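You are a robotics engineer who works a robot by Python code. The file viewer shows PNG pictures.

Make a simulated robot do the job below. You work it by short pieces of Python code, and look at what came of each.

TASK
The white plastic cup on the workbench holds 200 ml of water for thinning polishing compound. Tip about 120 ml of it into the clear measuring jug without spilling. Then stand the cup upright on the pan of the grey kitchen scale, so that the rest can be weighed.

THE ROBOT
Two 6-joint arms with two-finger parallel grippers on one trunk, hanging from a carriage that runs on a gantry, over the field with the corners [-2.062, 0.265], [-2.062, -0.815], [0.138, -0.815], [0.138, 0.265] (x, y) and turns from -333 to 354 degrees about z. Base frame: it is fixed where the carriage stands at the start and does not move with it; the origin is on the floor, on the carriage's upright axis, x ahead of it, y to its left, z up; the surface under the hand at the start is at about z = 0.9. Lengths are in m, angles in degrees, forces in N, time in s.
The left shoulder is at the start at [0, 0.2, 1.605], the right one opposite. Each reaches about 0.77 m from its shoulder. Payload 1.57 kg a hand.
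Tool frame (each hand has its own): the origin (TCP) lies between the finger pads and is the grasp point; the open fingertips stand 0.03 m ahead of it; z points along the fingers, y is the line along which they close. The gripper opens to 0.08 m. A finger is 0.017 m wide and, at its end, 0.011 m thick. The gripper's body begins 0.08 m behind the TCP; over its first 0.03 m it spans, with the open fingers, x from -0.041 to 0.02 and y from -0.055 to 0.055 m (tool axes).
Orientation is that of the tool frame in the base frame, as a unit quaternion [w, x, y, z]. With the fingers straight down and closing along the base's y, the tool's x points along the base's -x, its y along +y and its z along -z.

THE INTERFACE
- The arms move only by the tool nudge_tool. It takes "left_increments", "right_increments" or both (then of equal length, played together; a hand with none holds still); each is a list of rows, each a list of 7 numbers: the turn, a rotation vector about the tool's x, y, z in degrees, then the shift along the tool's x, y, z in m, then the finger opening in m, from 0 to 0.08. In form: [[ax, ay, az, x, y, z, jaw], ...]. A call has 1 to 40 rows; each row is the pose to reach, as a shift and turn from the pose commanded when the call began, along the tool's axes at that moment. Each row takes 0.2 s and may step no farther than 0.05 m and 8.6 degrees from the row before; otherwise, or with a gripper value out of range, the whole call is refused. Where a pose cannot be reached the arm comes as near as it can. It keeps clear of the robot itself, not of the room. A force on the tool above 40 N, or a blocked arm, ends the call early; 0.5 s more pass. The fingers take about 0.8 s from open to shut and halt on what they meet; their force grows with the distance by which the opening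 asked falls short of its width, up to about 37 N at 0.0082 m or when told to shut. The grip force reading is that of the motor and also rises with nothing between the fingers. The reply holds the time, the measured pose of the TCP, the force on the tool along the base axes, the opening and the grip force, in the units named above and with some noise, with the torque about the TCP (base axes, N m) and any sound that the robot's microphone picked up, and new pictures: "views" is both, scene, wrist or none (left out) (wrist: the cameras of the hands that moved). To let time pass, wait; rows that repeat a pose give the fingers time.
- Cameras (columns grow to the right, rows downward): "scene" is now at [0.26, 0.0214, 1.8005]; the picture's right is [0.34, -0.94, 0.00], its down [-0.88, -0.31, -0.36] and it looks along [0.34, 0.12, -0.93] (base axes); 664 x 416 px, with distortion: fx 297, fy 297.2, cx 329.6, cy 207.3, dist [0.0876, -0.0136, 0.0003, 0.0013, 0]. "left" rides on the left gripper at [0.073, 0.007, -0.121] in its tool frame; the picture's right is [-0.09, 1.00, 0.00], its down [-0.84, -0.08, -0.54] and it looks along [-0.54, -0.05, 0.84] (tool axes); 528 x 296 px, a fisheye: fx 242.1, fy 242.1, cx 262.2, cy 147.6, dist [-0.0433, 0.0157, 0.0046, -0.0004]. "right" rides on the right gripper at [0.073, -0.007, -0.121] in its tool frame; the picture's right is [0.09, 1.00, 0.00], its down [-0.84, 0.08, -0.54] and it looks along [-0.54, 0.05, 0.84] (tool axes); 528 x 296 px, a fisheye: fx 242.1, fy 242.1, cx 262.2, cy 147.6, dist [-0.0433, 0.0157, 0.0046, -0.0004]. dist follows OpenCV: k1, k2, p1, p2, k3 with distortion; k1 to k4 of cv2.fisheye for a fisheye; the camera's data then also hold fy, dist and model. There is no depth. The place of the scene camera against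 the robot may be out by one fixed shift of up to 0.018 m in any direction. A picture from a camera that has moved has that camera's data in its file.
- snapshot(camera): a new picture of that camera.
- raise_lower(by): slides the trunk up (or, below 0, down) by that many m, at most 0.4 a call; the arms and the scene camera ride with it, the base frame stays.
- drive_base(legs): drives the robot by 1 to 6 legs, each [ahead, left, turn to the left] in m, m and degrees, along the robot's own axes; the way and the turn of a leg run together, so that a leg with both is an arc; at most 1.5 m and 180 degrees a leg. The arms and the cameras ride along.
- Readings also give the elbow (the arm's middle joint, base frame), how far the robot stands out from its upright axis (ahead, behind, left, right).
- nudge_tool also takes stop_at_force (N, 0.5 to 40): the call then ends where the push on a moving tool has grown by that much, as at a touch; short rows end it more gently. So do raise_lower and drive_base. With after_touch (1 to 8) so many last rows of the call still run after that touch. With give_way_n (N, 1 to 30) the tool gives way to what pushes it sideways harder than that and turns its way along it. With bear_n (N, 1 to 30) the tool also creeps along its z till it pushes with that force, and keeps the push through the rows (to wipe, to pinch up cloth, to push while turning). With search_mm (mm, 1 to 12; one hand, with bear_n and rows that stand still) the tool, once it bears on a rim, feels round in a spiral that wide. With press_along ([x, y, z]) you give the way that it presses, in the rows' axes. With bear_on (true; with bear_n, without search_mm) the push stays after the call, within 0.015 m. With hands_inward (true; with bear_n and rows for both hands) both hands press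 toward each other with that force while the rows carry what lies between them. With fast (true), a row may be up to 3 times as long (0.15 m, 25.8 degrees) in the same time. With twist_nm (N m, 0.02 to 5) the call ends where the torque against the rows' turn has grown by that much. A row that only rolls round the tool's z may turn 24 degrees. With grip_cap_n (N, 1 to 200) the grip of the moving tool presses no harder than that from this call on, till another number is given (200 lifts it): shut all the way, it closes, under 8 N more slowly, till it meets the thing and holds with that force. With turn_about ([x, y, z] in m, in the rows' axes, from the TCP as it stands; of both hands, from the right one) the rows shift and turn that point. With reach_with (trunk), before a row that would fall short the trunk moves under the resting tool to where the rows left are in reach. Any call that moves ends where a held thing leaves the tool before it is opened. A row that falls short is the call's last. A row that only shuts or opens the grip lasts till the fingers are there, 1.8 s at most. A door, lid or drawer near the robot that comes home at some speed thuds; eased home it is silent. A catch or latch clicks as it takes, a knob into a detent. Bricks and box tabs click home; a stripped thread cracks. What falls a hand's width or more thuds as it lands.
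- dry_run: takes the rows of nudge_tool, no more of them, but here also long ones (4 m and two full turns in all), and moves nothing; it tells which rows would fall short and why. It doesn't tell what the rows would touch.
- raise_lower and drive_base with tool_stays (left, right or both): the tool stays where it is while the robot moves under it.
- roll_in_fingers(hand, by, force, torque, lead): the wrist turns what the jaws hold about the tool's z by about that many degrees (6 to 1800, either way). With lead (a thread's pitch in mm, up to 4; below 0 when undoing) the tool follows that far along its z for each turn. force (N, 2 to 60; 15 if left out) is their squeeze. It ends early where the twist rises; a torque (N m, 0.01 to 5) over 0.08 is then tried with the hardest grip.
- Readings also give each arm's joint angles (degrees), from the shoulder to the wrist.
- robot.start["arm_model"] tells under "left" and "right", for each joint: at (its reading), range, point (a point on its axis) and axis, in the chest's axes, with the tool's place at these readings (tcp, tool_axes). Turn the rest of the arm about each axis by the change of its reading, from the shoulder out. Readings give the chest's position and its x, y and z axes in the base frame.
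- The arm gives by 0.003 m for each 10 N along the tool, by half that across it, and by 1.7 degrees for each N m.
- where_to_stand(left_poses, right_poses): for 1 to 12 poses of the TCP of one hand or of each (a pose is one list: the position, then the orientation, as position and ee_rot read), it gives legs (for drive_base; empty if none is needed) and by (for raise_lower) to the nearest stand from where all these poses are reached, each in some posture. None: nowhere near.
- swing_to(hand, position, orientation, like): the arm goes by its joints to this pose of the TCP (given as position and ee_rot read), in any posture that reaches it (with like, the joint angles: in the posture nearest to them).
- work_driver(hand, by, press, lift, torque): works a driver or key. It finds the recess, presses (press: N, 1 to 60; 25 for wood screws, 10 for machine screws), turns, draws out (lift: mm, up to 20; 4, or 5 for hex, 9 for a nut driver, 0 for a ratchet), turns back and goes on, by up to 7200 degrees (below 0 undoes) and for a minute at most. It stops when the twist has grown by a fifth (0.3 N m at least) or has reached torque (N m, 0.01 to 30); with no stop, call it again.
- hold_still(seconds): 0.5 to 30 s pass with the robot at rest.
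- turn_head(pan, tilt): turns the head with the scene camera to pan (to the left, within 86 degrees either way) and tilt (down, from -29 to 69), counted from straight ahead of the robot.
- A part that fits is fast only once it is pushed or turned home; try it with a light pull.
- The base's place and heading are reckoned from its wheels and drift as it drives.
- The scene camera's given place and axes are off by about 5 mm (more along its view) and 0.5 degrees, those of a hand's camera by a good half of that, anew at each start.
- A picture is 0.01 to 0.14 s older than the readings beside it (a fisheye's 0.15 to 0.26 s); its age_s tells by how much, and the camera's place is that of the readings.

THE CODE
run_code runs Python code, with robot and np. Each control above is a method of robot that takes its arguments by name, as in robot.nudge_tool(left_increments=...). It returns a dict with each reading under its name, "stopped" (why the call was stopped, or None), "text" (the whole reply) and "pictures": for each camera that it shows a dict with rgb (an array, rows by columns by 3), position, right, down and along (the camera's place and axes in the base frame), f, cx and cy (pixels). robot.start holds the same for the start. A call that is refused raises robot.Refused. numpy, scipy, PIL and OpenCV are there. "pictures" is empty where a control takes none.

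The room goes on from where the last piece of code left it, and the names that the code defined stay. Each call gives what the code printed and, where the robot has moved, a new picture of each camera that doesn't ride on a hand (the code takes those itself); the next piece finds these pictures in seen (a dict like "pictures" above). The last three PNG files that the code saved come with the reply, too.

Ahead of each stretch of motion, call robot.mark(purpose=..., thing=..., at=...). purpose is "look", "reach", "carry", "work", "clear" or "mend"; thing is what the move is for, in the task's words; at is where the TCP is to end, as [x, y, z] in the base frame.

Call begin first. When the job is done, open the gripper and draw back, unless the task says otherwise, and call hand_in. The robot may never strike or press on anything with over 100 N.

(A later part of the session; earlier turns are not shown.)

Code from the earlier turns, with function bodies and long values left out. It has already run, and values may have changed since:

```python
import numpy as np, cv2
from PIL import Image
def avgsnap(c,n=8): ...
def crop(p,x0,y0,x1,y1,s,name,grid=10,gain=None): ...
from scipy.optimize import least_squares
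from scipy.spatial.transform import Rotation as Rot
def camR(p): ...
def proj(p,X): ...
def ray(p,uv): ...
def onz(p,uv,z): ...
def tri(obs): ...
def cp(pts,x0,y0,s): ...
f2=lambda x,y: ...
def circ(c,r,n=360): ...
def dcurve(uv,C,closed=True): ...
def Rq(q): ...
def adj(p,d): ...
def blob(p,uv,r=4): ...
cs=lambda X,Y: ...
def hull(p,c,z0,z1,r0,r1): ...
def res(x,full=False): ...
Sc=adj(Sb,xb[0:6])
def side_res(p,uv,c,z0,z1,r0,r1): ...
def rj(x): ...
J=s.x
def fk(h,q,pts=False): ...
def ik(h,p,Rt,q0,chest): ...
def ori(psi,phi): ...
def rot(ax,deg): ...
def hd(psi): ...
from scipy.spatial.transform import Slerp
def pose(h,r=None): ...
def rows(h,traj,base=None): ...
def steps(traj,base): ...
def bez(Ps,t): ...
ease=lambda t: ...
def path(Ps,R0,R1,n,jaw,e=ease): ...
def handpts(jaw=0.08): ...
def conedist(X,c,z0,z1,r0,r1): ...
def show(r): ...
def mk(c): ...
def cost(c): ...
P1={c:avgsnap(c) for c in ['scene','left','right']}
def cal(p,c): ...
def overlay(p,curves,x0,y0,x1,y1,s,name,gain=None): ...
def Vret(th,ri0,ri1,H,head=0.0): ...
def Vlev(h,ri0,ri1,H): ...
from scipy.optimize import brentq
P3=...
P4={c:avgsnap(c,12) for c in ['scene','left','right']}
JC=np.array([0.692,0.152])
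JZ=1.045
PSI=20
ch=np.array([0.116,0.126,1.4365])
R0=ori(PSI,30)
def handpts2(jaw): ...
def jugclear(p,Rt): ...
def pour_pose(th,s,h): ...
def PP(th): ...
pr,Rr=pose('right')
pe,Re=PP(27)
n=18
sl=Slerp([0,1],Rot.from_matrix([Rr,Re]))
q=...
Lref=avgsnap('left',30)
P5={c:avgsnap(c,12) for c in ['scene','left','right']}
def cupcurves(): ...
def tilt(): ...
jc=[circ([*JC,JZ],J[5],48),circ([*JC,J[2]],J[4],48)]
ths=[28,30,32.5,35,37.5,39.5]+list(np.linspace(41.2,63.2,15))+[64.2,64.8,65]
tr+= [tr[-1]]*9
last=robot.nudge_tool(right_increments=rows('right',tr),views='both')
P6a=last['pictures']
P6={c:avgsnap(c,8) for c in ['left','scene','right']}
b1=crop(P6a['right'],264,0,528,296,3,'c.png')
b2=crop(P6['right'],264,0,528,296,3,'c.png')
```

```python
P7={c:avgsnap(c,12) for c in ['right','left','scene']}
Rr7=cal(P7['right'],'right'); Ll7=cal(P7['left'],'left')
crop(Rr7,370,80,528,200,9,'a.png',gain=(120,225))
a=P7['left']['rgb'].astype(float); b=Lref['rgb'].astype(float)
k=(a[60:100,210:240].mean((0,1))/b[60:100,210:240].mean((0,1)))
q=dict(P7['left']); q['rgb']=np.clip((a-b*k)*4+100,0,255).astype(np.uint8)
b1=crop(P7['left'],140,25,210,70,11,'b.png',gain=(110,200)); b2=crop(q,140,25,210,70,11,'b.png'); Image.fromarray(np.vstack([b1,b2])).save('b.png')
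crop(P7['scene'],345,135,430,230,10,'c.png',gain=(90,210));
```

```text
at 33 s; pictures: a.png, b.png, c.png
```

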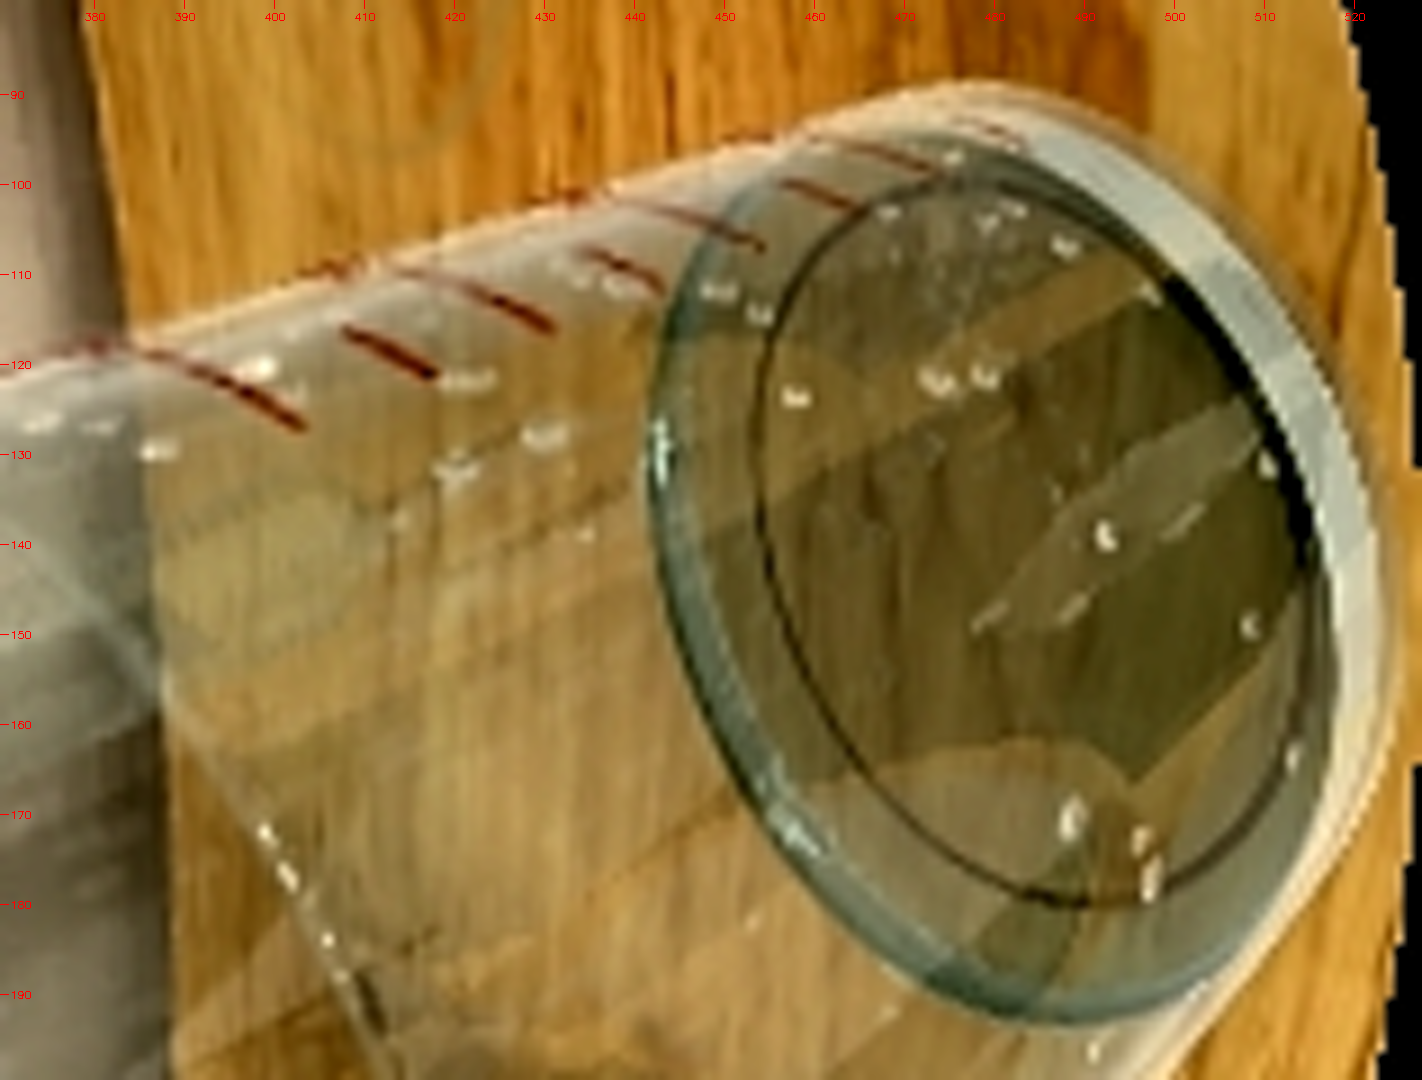

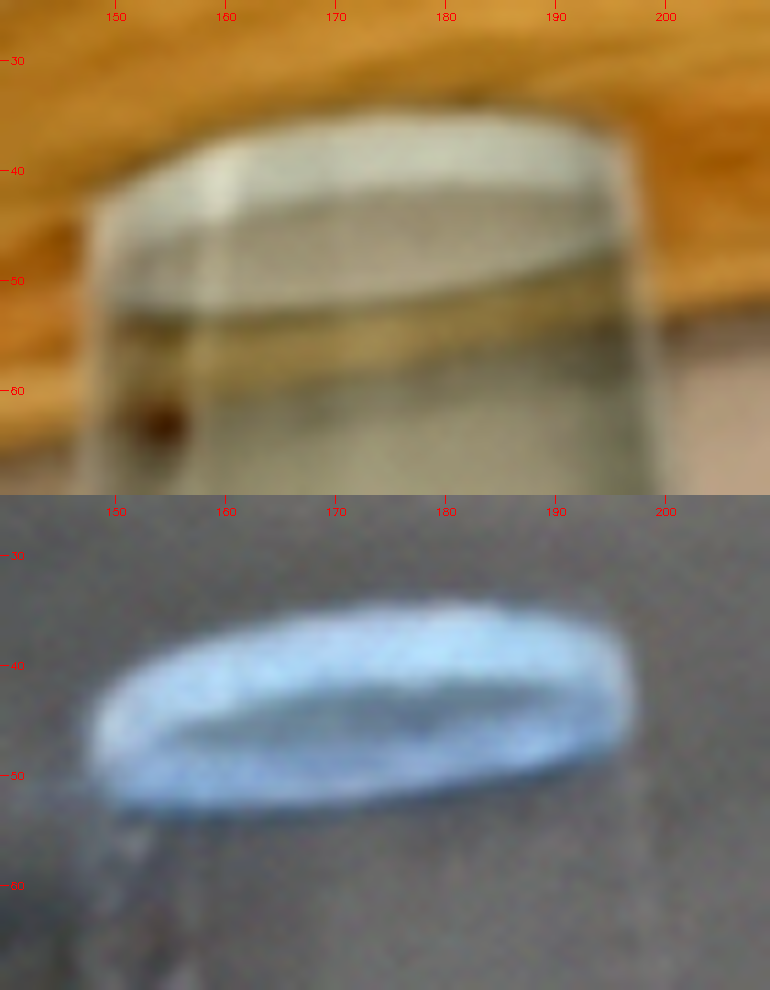

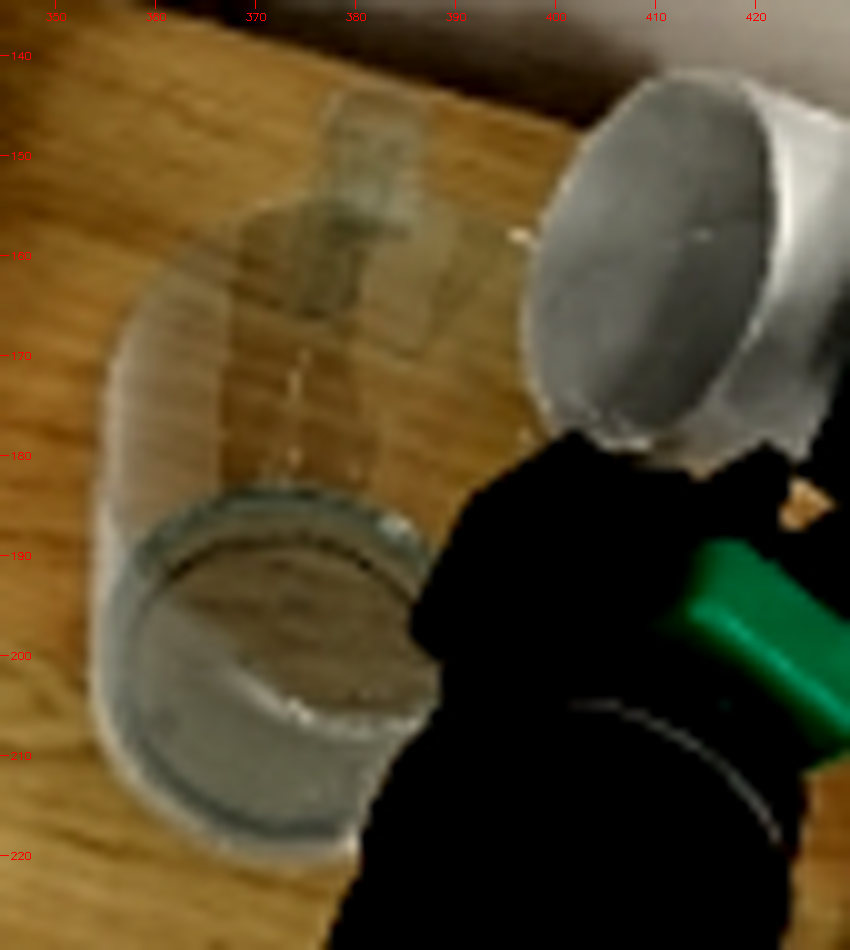

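```python
c9=lambda pts: cp(pts,370,80,9)
marks=c9([(303,428),(437,376),(553,329),(663,290),(765,247),(860,208),(946,176),(1025,143)])
watfar=c9([(648,470),(660,360),(700,250),(660,590),(700,720),(780,850),(870,945),(960,1003),(1060,1025),(1160,1003)])
watnear=c9([(1100,205),(1200,292),(1270,400),(1318,530),(1337,660),(1325,780)])
botnear=c9([(1100,140),(1200,222),(1290,335),(1350,460),(1381,600)])
outer=c9([(980,80),(1080,105),(1200,190),(1300,315),(1365,460),(1393,620)])
ring=c9([(755,440),(790,275),(870,200),(960,178),(790,650),(880,800),(980,880),(1080,905),(1200,870),(1280,760),(1310,600)])
rim7=c9([(265,830),(328,940),(160,670),(90,610)])
def fw(x):
    cx,cy,zw,rw,zb,zr,rr=x
    return np.concatenate([dcurve(np.vstack([watfar,watnear]),proj(Rr7,circ([cx,cy,zw],rw))),dcurve(botnear,proj(Rr7,circ([cx,cy,zb],rw-0.06*(zw-zb)))),
       dcurve(ring,proj(Rr7,circ([cx,cy,zr],rr))),dcurve(outer,proj(Rr7,circ([cx,cy,0.902],rw+0.001-0.06*(zw-0.902))))])
s=least_squares(fw,[*JC,0.92,0.048,0.905,0.905,0.041],x_scale=.01); print(np.round(s.x,4).tolist(),s.fun.round(1))
cx,cy,zw,rw,zb=s.x[:5]
def hitcone(p,uv,rw_):
    out=[]
    for v in ray(p,uv):
        t=np.linspace(0.05,0.35,6000); X=p['position']+v*t[:,None]
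        d=np.hypot(X[:,0]-cx,X[:,1]-cy)-(rw_+0.06*(X[:,2]-zw)); i=np.where(d<0)[0]
        out.append(X[i[0]] if len(i) else X[d.argmin()])
    return np.array(out)
for dr in (0,0.001,0.002):
    M=hitcone(Rr7,marks,rw+dr); print(dr,np.round(M[:,2],4).tolist(),np.degrees(np.arctan2(M[:,1]-cy,M[:,0]-cx)).round(0))
    vol=lambda z: np.pi*((rw+0.06*(z-zw))**3-rw**3)/(3*0.06)*1e6
    print('   vol above water line',vol(M[:,2]).round(0))
print('vol by depth',-vol(zb))
c11=lambda pts: cp(pts,140,25,11)
lb=c11([(180,160),(280,122),(400,108),(500,110),(580,122)]); ln=c11([(200,222),(300,198),(400,186),(500,186),(570,195)]); lf=c11([(150,316),(250,318),(350,309),(450,295),(550,272)])
def fl(x):
    return np.concatenate([dcurve(lb,proj(Ll7,circ([x[2],x[3],x[0]],0.047))),dcurve(np.vstack([ln,lf]),proj(Ll7,circ([x[2],x[3],x[1]],0.048))),(x[2:]-JC)/0.003])
s=least_squares(fl,[0.905,0.92,*JC],x_scale=.01); print(np.round(s.x,4).tolist(),s.fun.round(1),np.pi*.0475**2*(s.x[1]-s.x[0])*1e6)
```

```text
[0.6968, 0.1509, 0.9163, 0.0485, 0.9048, 0.9051, 0.0401] [-0.2 -0.7 -0.9  0.3  0.6 -0.  -0.1  0.1  0.1 -0.1 -0.7  0.   0.  -0.   0.1  0.1  0.3 -0.5 -0.4  0.   0.7 -0.6  0.2  0.1  0.2  0.1  0.2  0.2 -0.1
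 -0.  -0.4  0.1  1.2  0.9 -0.1 -0.6 -0.5  0. ]
0 [1.0165, 1.0028, 0.9893, 0.9758, 0.9607, 0.9451, 0.93, 0.9136] [-94. -94. -93. -94. -94. -94. -94. -94.]
   vol above water line [836. 709. 589. 473. 346. 220. 103. -20.]
0.001 [1.0178, 1.0042, 0.9909, 0.9776, 0.9628, 0.9474, 0.9325, 0.9163] [-95. -95. -95. -96. -95. -95. -96. -96.]
   vol above water line [847. 723. 604. 488. 363. 238. 122.  -1.]
0.002 [1.019, 1.0056, 0.9926, 0.9794, 0.9648, 0.9496, 0.9349, 0.9189] [-97. -97. -96. -97. -97. -97. -97. -97.]
   vol above water line [859. 735. 618. 503. 380. 256. 140.  19.]
vol by depth 84.18836952857349
[0.9038, 0.9173, 0.6922, 0.152] [-0.6  0.3  0.2 -0.   0.1 -0.   0.  -0.  -0.2 -0.3  0.1 -0.2 -0.3 -0.2 -0.   0.1 -0. ] 95.63302314410626
at 33 s; pictures: none, as the robot has not moved
```

```python
r=robot.snapshot(camera='right'); print(r['text'],r['taken']); pA=r['pictures']['right']
crop(pA,290,0,528,296,4,'a.png')
b1=crop(P5['right'],330,0,410,80,9,'b.png',gain=(110,225)); b2=crop(P6a['right'],330,90,410,170,9,'b.png',gain=(110,235)); Image.fromarray(np.hstack([b1,b2])).save('b.png')
ringc=onz(Rr7,[[410,62],[410,97],[390,40],[431,60],[441,63]],0.902); print(ringc)
u=proj(cal(P4['scene'],'scene'),ringc); print(u)
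b1=crop(P4['scene'],380,140,470,230,8,'c.png',gain=(90,200)); b2=crop(P7['scene'],380,140,470,230,8,'c.png',gain=(90,200)); Image.fromarray(np.hstack([b1,b2])).save('c.png')
```

```text
taken 
[[0.803 0.089 0.902]
 [0.812 0.135 0.902]
 [0.834 0.063 0.902]
 [0.767 0.083 0.902]
 [0.753 0.085 0.902]]
[[407.759 174.128]
 [391.784 166.323]
 [420.342 167.223]
 [406.519 186.422]
 [404.52  191.002]]
at 33 s; pictures: a.png, b.png, c.png
```

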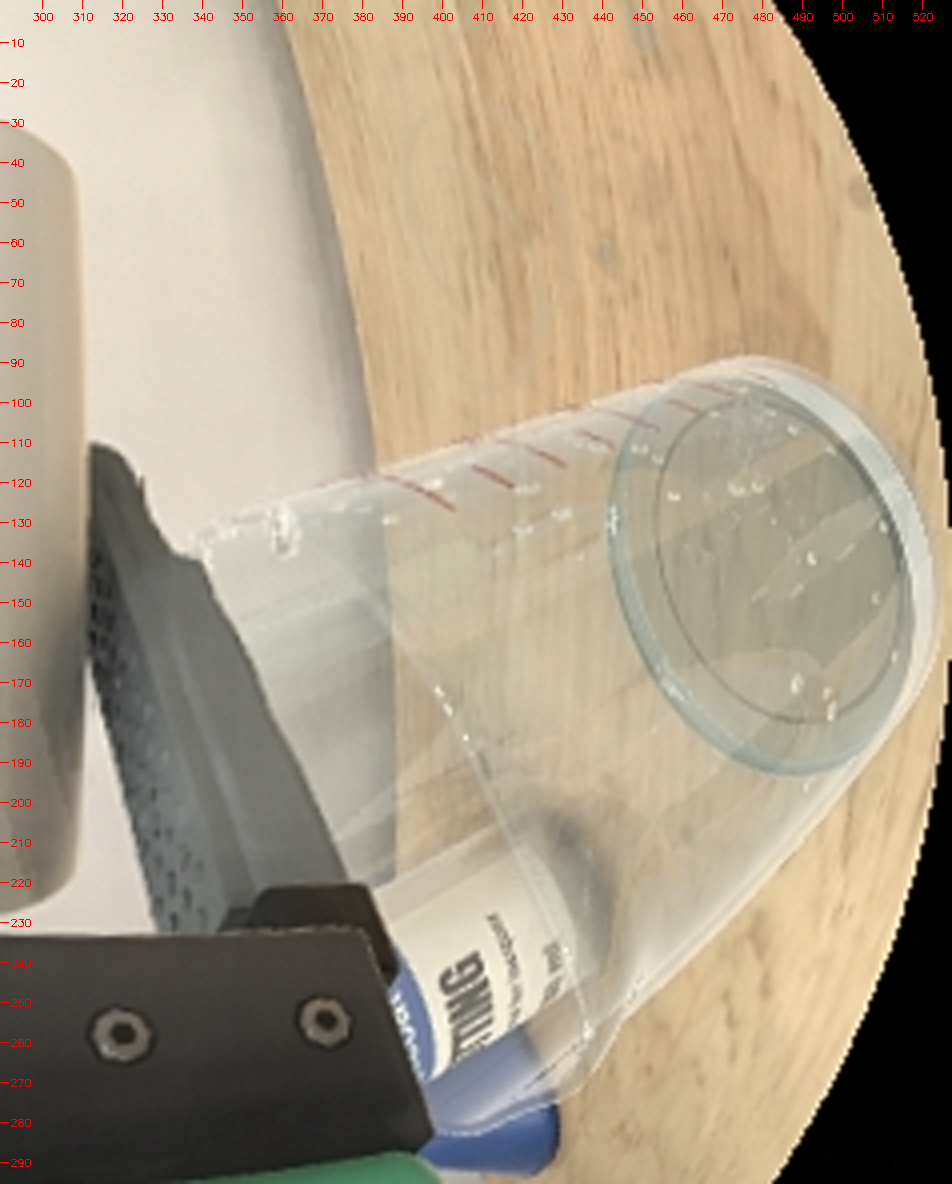

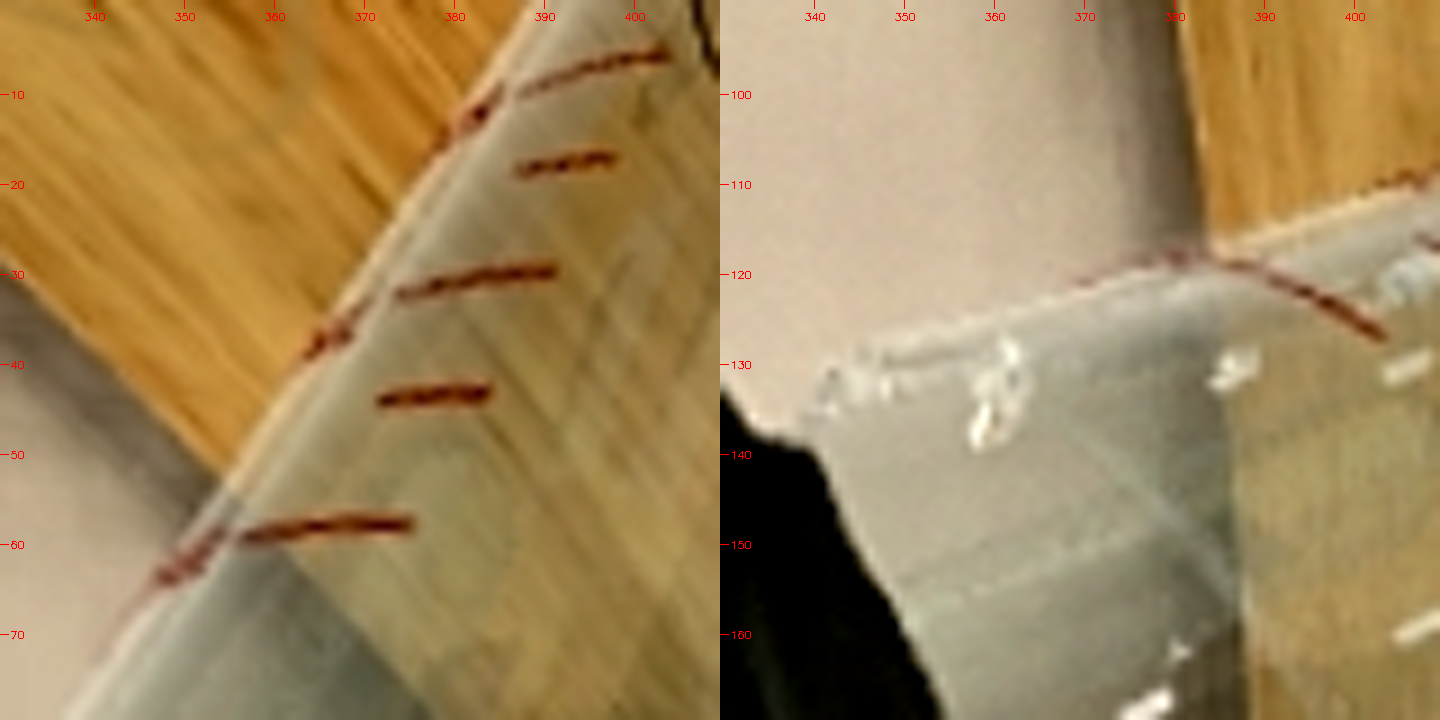

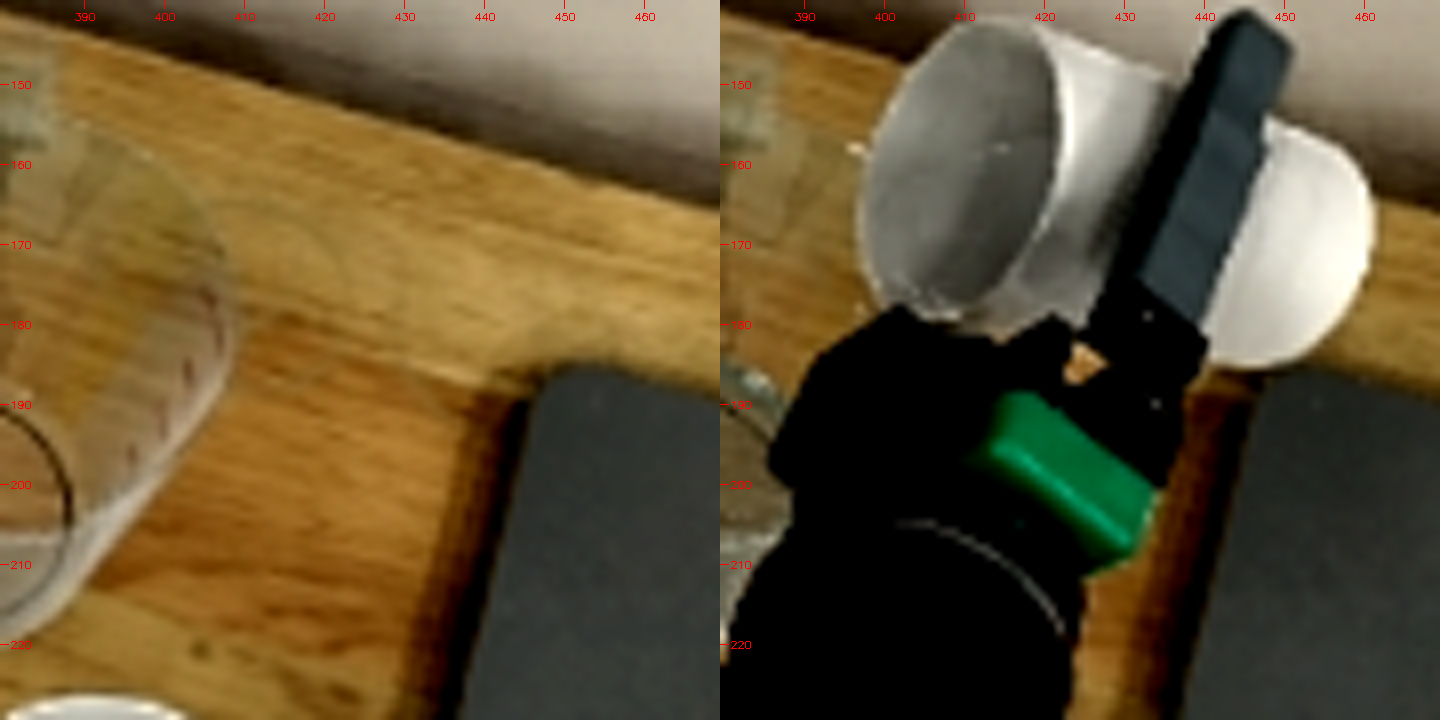

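```python
from scipy.ndimage import map_coordinates, gaussian_filter
Lb8=avgsnap('left',30); Rb8=avgsnap('right',16); print(robot.snapshot(camera='left')['pictures']['left']['age_s'])
Ll=cal(Lb8,'left'); Ll['position']=Ll7['position']
a=Lref['rgb'].astype(float); red=a[...,0]-a[...,1]
dots=[]
for y in (63,77,91,103):
    w=red[y-4:y+5,151:160]; lum=a[y-4:y+5,151:160,1]
    bg=np.linspace(lum[0],lum[-1],9); d=np.clip(bg-lum,0,None)**2; yy,xx=np.mgrid[y-4:y+5,151:160]
    dots.append([(d*xx).sum()/d.sum(),(d*yy).sum()/d.sum()])
dots=np.array(dots); print(dots)
def hitfar(p,uv,c,r0):
    out=[]
    for v in ray(p,uv):
        t=np.linspace(0.2,0.7,20000); X=p['position']+v*t[:,None]
        d=np.hypot(X[:,0]-c[0],X[:,1]-c[1])-(r0+0.06*(X[:,2]-0.902)); i=np.where(d<0)[0]; out.append(X[i[-1]])
    return np.array(out)
D=hitfar(Ll,dots,JC,0.0493); print(np.round(D,4).tolist(),np.degrees(np.arctan2(D[:,1]-JC[1],D[:,0]-JC[0])))
def edge_y(img,x,y0,sign,r=2.5):
    ys=np.arange(y0-r,y0+r,0.05); v=map_coordinates(img,[ys,np.full_like(ys,x)],order=3); g=np.gradient(v)*sign; return ys[g.argmax()]
def leftlevel(p,guess):
    a=p['rgb'].astype(float); b=Lref['rgb'].astype(float); k=(a[60:100,210:240].mean((0,1))/b[60:100,210:240].mean((0,1)))
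    df=gaussian_filter((a-b*k)[...,2],(0.5,1.0)); out={}
    for nm,z,sgn,near in [('bottom',0.9038,1,True),('near',guess,-1,True),('far',guess,-1,False)]:
        U=proj(Ll,circ([*JC,z],0.0475,720)); zs=[]
        for x in range(164,186,2):
            c=U[np.abs(U[:,0]-x)<0.5,1]; y0=c.min() if near else c.max(); y=edge_y(df,x,y0,sgn,2.0)
            v=ray(Ll,[[x,y]])[0]; t=np.linspace(0.2,0.7,20000); X=Ll['position']+v*t[:,None]
            i=np.where(np.hypot(X[:,0]-JC[0],X[:,1]-JC[1])<0.047+0.06*(X[:,2]-0.902))[0]; zs.append(X[i[0] if near else i[-1],2])
        out[nm]=(round(np.mean(zs),4),round(np.std(zs),4))
    return out
lv=leftlevel(Lb8,0.9173); print(lv)
for rin in (0.046,0.047,0.048):
    U=lambda z: np.pi*(rin+0.06*(z-0.902))**3/(3*0.06)*1e6
    A=np.polyfit(U(D[:,2]),[250,500,750,1000],1); print(rin,'slope',A[0].round(3),np.polyval(A,U(D[:,2])).round(0),'V at bottom, near, far',np.polyval(A,U(np.array([lv[k][0] for k in ('bottom','near','far')]))).round(0))
X=np.array([[0.753,0.085,0.902]]); print(proj(cal(P5['right'],'right'),X),proj(cal(P1['scene'],'scene'),X),proj(Sc,X))
b1=crop(Rb8,400,20,528,130,7,'a.png',gain=(120,225)); u=proj(cal(P1['scene'],'scene'),X)[0].astype(int); b2=crop(P1['scene'],u[0]-20,u[1]-27,u[0]+20,u[1]+28,14,'a.png',gain=(100,200)); Image.fromarray(np.hstack([b1,b2])).save('a.png')
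```

```text
0.198
[[154.486  63.056]
 [155.125  77.296]
 [155.916  90.547]
 [156.363 103.035]]
[[0.7077, 0.103, 0.9374], [0.709, 0.1016, 0.9675], [0.7102, 0.1002, 0.9952], [0.7099, 0.0984, 1.0212]] [-72.275 -71.358 -70.664 -71.559]
{'bottom': (np.float64(0.9044), np.float64(0.0002)), 'near': (np.float64(0.9173), np.float64(0.0004)), 'far': (np.float64(0.9156), np.float64(0.0001))}
0.046 slope 1.111 [249. 501. 751. 999.] V at bottom, near, far [-7. 90. 77.]
0.047 slope 1.068 [249. 501. 751. 999.] V at bottom, near, far [-8. 90. 77.]
0.048 slope 1.028 [249. 502. 751. 999.] V at bottom, near, far [-9. 89. 76.]
[[361.611 -29.528]] [[370.797 141.403]] [[364.17  170.691]]
at 33 s; pictures: a.png
```

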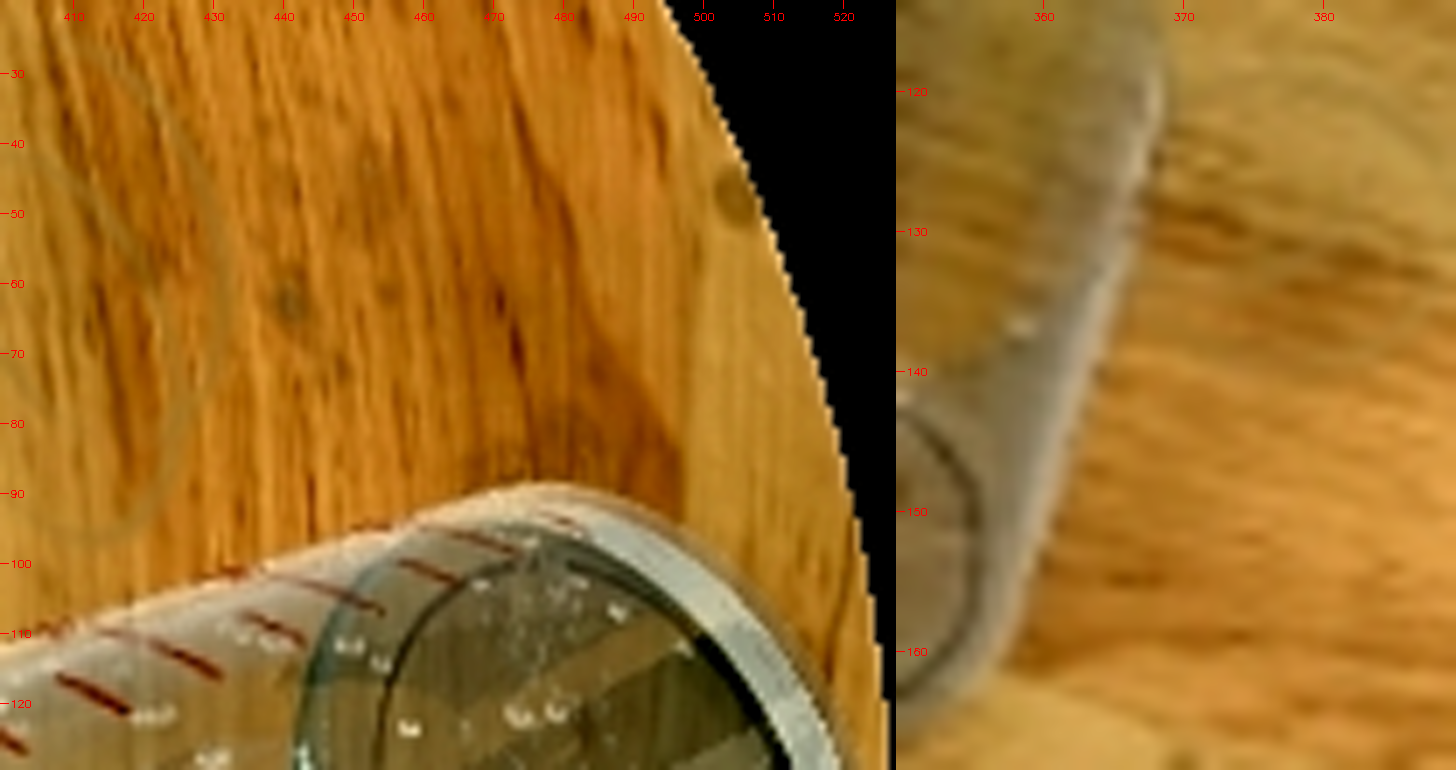

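```python
g=(0.0285,0.036,0.097)
for Vj in (88,93,98):
    dl=brentq(lambda h:Vret(64.9,*g,h)-(199-Vj),0,0.02); print(Vj,round(dl,4),[(V,round(brentq(lambda t:Vret(t,*g,dl)-(199-V),50,89),1)) for V in (115,120,125)])
def pour_pose2(th,s,h,b=0):
    p,Rt=pour_pose(th,s,h); return p-b*hd(PSI),Rt
for th in (45,55,65,70):
    print(th,[(s,round(brentq(lambda h:jugclear(*pour_pose2(th,s,h,0.005))-0.009,0.0,0.15),3)) for s in (0.02,0.01,0,-0.01,-0.018)])
print(ik('right',*pour_pose2(70,-0.016,0.042,0.005),[-25.7,33,53.5,-73,-34,9.7],ch))
def hits(p,uv):
    for v in ray(p,uv):
        t=np.linspace(0.05,0.4,6000); X=p['position']+v*t[:,None]
        i=np.where(np.hypot(X[:,0]-JC[0],X[:,1]-JC[1])<0.047+0.06*(X[:,2]-0.902))[0]
        if len(i): print([(round(X[k,2],3),round(np.degrees(np.arctan2(X[k,1]-JC[1],X[k,0]-JC[0])))) for k in (i[0],i[-1])])
hits(Rr7,[[360,135],[386,130],[420,132],[430,128],[458,124],[492,139],[489,171]])
p,Rt=pose('right'); F=p+np.array([[0,0.045,0.03],[0,0.05,0.005],[0,0.035,0]])@Rt.T; print(F,np.hypot(*(F[:,:2]-JC).T),np.degrees(np.arctan2(F[:,1]-JC[1],F[:,0]-JC[0])))
```

```text
88 0.0052 [(115, 69.5), (120, 70.4), (125, 71.3)]
93 0.0044 [(115, 68.6), (120, 69.5), (125, 70.4)]
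98 0.0036 [(115, 67.8), (120, 68.7), (125, 69.6)]
45 [(0.02, 0.06), (0.01, 0.06), (0, 0.062), (-0.01, 0.071), (-0.018, 0.074)]
55 [(0.02, 0.05), (0.01, 0.052), (0, 0.053), (-0.01, 0.053), (-0.018, 0.056)]
65 [(0.02, 0.044), (0.01, 0.044), (0, 0.044), (-0.01, 0.044), (-0.018, 0.044)]
70 [(0.02, 0.039), (0.01, 0.04), (0, 0.04), (-0.01, 0.04), (-0.018, 0.04)]
(array([-31.565,  33.996,  49.853, -81.978, -39.802,  15.292]), np.float64(6.009576830800229e-05))
[(np.float64(1.039), -69), (np.float64(1.033), -56)]
[(np.float64(1.025), -80), (np.float64(1.004), -42)]
[(np.float64(1.01), -98), (np.float64(0.956), -15)]
[(np.float64(1.001), -98), (np.float64(0.942), -15)]
[(np.float64(0.978), -106), (np.float64(0.893), -1)]
[(np.float64(0.957), -131), (np.float64(0.833), 50)]
[(np.float64(0.975), -149), (np.float64(0.878), 87)]
[[0.739 0.097 1.058]
 [0.714 0.102 1.059]
 [0.711 0.097 1.073]] [0.073 0.055 0.059] [-49.744 -66.366 -70.793]
at 33 s; pictures: none, as the robot has not moved
```

```python
def rect(p,x0=0.58,x1=0.82,y0=-0.02,y1=0.24,z=0.902,res=0.0005,gain=(100,215)):
    xs=np.arange(x1,x0,-res); ys=np.arange(y1,y0,-res); XX,YY=np.meshgrid(xs,ys,indexing='ij')
    U=proj(p,np.c_[XX.ravel(),YY.ravel(),np.full(XX.size,z)]).reshape(*XX.shape,2).astype(np.float32)
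    im=cv2.remap(p['rgb'],U[...,0],U[...,1],cv2.INTER_CUBIC)
    return np.clip((im.astype(float)-gain[0])*255/(gain[1]-gain[0]),0,255).astype(np.uint8)
A=[rect(cal(P4['scene'],'scene'),gain=(80,195)),rect(cal(P3['right'],'right')),rect(cal(P1['scene'],'scene'),gain=(80,195)),rect(cal(P6a['right'],'right')),rect(cal(Rb8,'right')),rect(cal(P7['scene'],'scene'),gain=(80,195))]
Image.fromarray(np.vstack([np.hstack(A[:3]),np.hstack(A[3:])])).save('a.png')
crop(Rb8,295,95,400,235,7,'b.png');
```

```text
at 33 s; pictures: a.png, b.png
```

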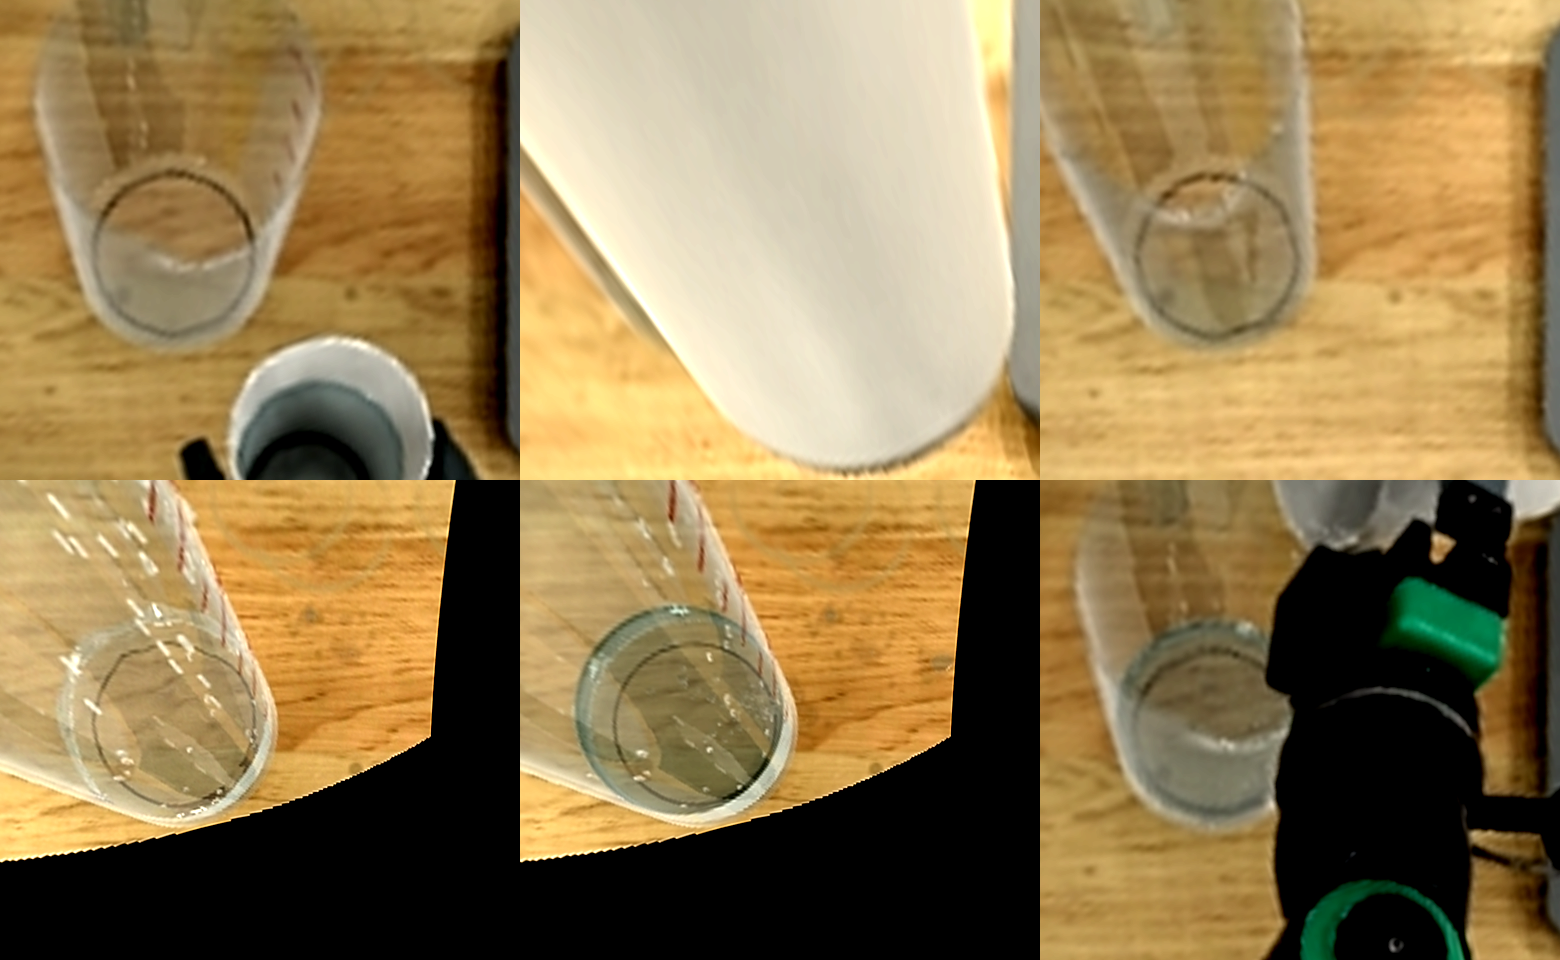

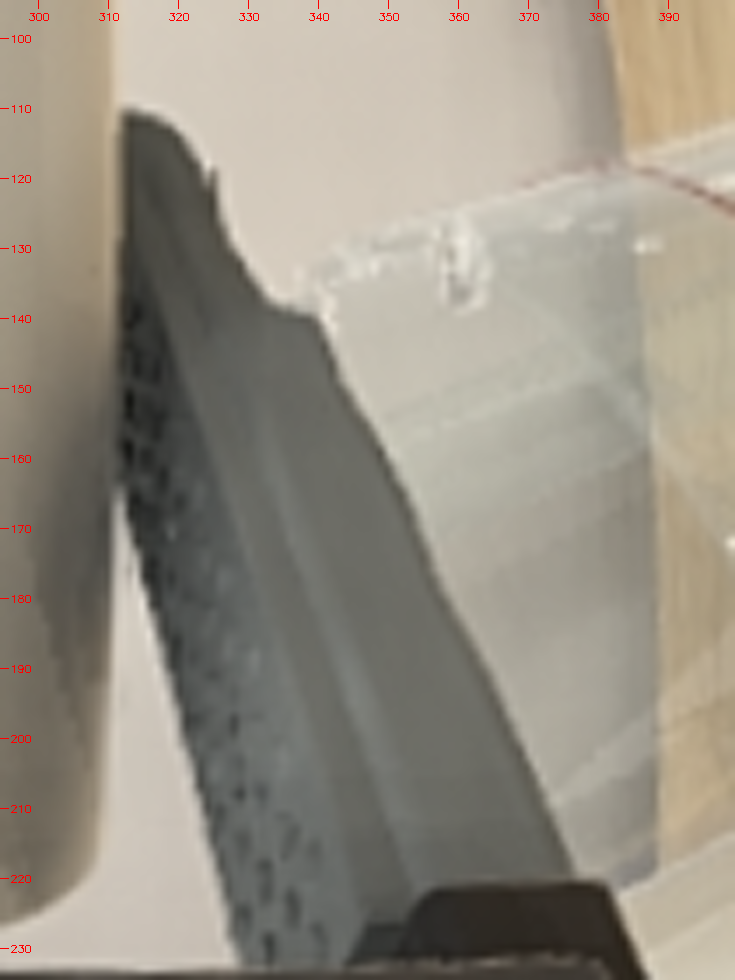

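```python
tr=[]; n=11
for k in range(1,n+1):
    e=ease(min(1,k/8)); f=ease(np.clip((k-5)/6,0,1)); th=65+4.5*f
    tr.append((*pour_pose2(th,0.022+(-0.015-0.022)*e,0.045-0.003*f,0.005*e),0.0))
print([round(jugclear(p,Rt),3) for p,Rt,_ in tr])
tr+=[tr[-1]]*12
d=robot.dry_run(right_increments=rows('right',tr))['text']; print(d)
if d.startswith('every'):
    robot.mark(purpose='work',thing='tip water from the cup into the measuring jug',at=[float(v) for v in tr[-1][0]])
    last=robot.nudge_tool(right_increments=rows('right',tr),views='both'); show(last); print(last['right_mean force'],tilt())
    P8a=last['pictures']; L8=robot.snapshot(camera='left')['pictures']['left']
    print(leftlevel(L8,0.920))
    crop(P8a['right'],290,0,528,296,4,'a.png'); crop(P8a['scene'],335,115,465,255,6,'b.png'); crop(L8,100,20,240,200,5,'c.png');
```

```text
[np.float64(0.01), np.float64(0.01), np.float64(0.01), np.float64(0.01), np.float64(0.01), np.float64(0.01), np.float64(0.01), np.float64(0.01), np.float64(0.01), np.float64(0.01), np.float64(0.01)]
every row is in reach
stopped None
t 37.6
right_position [0.7016, 0.1167, 1.106]
right_ee_rot [0.493, -0.402, 0.65, -0.416]
right_wrist_force [0.2, 0.6, -1.1]
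right_wrist_torque [0.05, 0.0, 0.0]
right_grip_width 0.0684
right_gripper_force 10.3
right_joint angles [-31.3, 34.5, 0.0, 48.6, -83.1, -39.4, 17.2]
left_position [0.3964, 0.3251, 1.0619]
left_joint angles [-0.1, -39.1, 0.0, 127.0, -0.8, -18.0, 0.8]
robot x, y, heading [0.1146, 0.1263, 0.1]
chest position [0.1162, 0.1263, 1.4364]
[-0.03, -0.19, -0.99] (np.float64(69.55501369697203), np.float64(110.11796617043564))
{'bottom': (np.float64(0.903), np.float64(0.0002)), 'near': (np.float64(0.9202), np.float64(0.0007)), 'far': (np.float64(0.9178), np.float64(0.0004))}
at 38 s; pictures: scene, a.png, b.png, c.png
```

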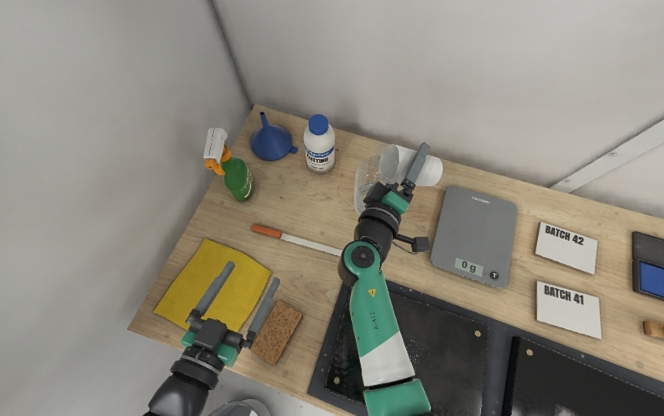

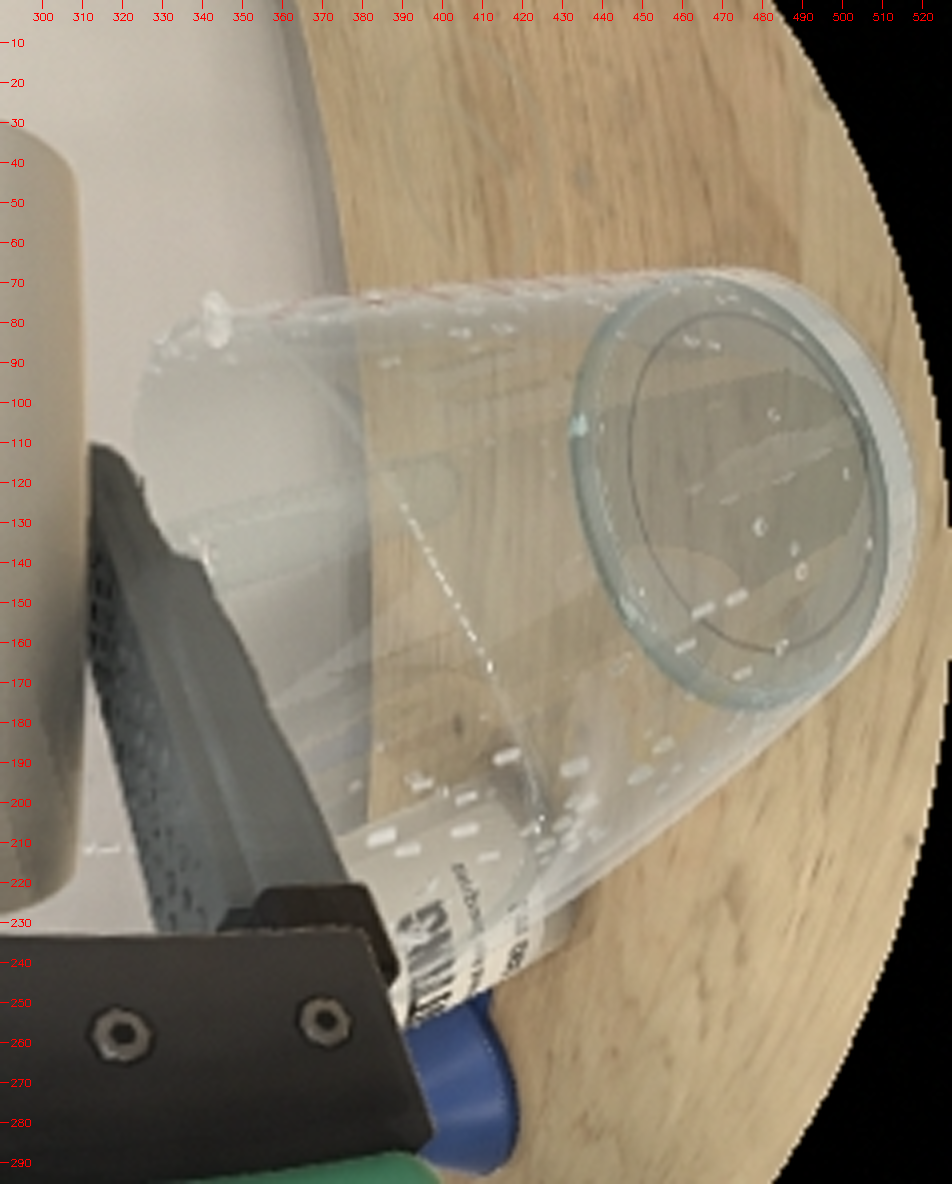

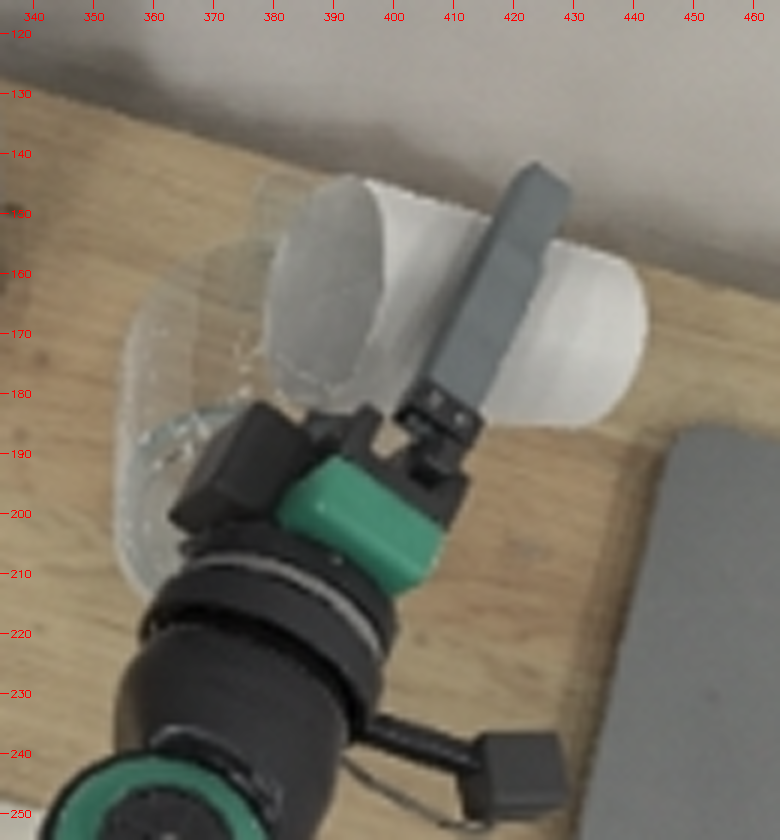

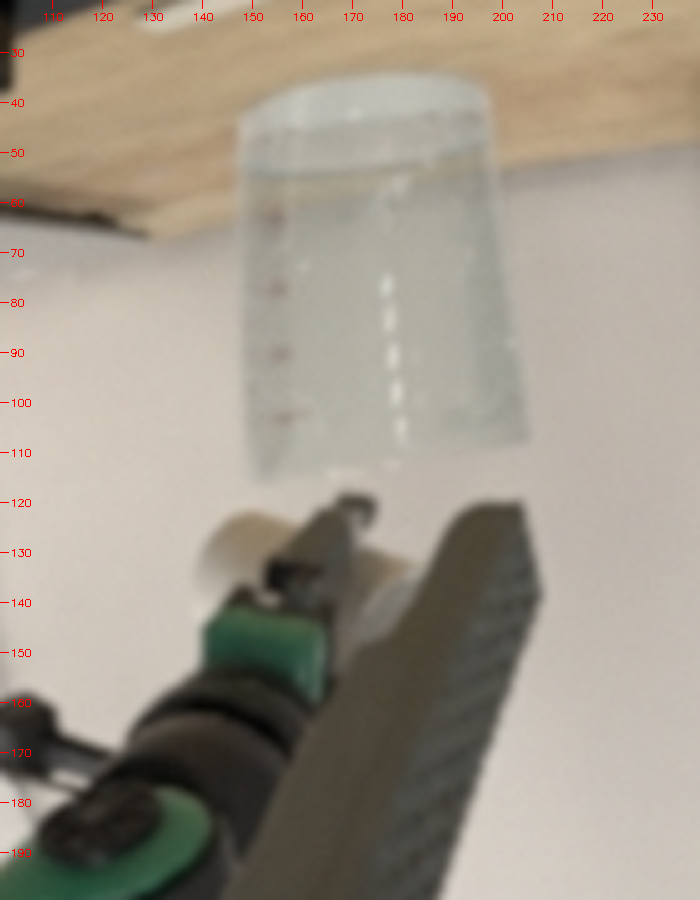

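```python
Lx=avgsnap('left',10); print(leftlevel(Lx,0.920))
L9=avgsnap('left',20); print(leftlevel(L9,0.920)); print('before',leftlevel(Lb8,0.9173),leftlevel(P7['left'],0.9173),leftlevel(P6['left'],0.9173))
R9=avgsnap('right',10); S9=avgsnap('scene',10)
crop(R9,400,55,528,190,8,'a.png',gain=(110,215))
b1=crop(Lb8,140,25,210,70,11,'b.png',gain=(110,200)); b2=crop(L9,140,25,210,70,11,'b.png',gain=(110,200)); Image.fromarray(np.vstack([b1,b2])).save('b.png')
b1=crop(P4['scene'],380,160,470,240,8,'c.png',gain=(70,200)); b2=crop(S9,380,160,470,240,8,'c.png',gain=(70,200)); Image.fromarray(np.hstack([b1,b2])).save('c.png')
```

```text
{'bottom': (np.float64(0.9031), np.float64(0.0003)), 'near': (np.float64(0.9205), np.float64(0.0007)), 'far': (np.float64(0.9189), np.float64(0.0003))}
{'bottom': (np.float64(0.903), np.float64(0.0002)), 'near': (np.float64(0.9204), np.float64(0.0007)), 'far': (np.float64(0.9191), np.float64(0.0003))}
before {'bottom': (np.float64(0.9044), np.float64(0.0002)), 'near': (np.float64(0.9173), np.float64(0.0004)), 'far': (np.float64(0.9156), np.float64(0.0001))} {'bottom': (np.float64(0.9044), np.float64(0.0002)), 'near': (np.float64(0.9174), np.float64(0.0004)), 'far': (np.float64(0.9156), np.float64(0.0002))} {'bottom': (np.float64(0.9043), np.float64(0.0002)), 'near': (np.float64(0.9167), np.float64(0.001)), 'far': (np.float64(0.9152), np.float64(0.0004))}
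at 45 s; pictures: a.png, b.png, c.png
```

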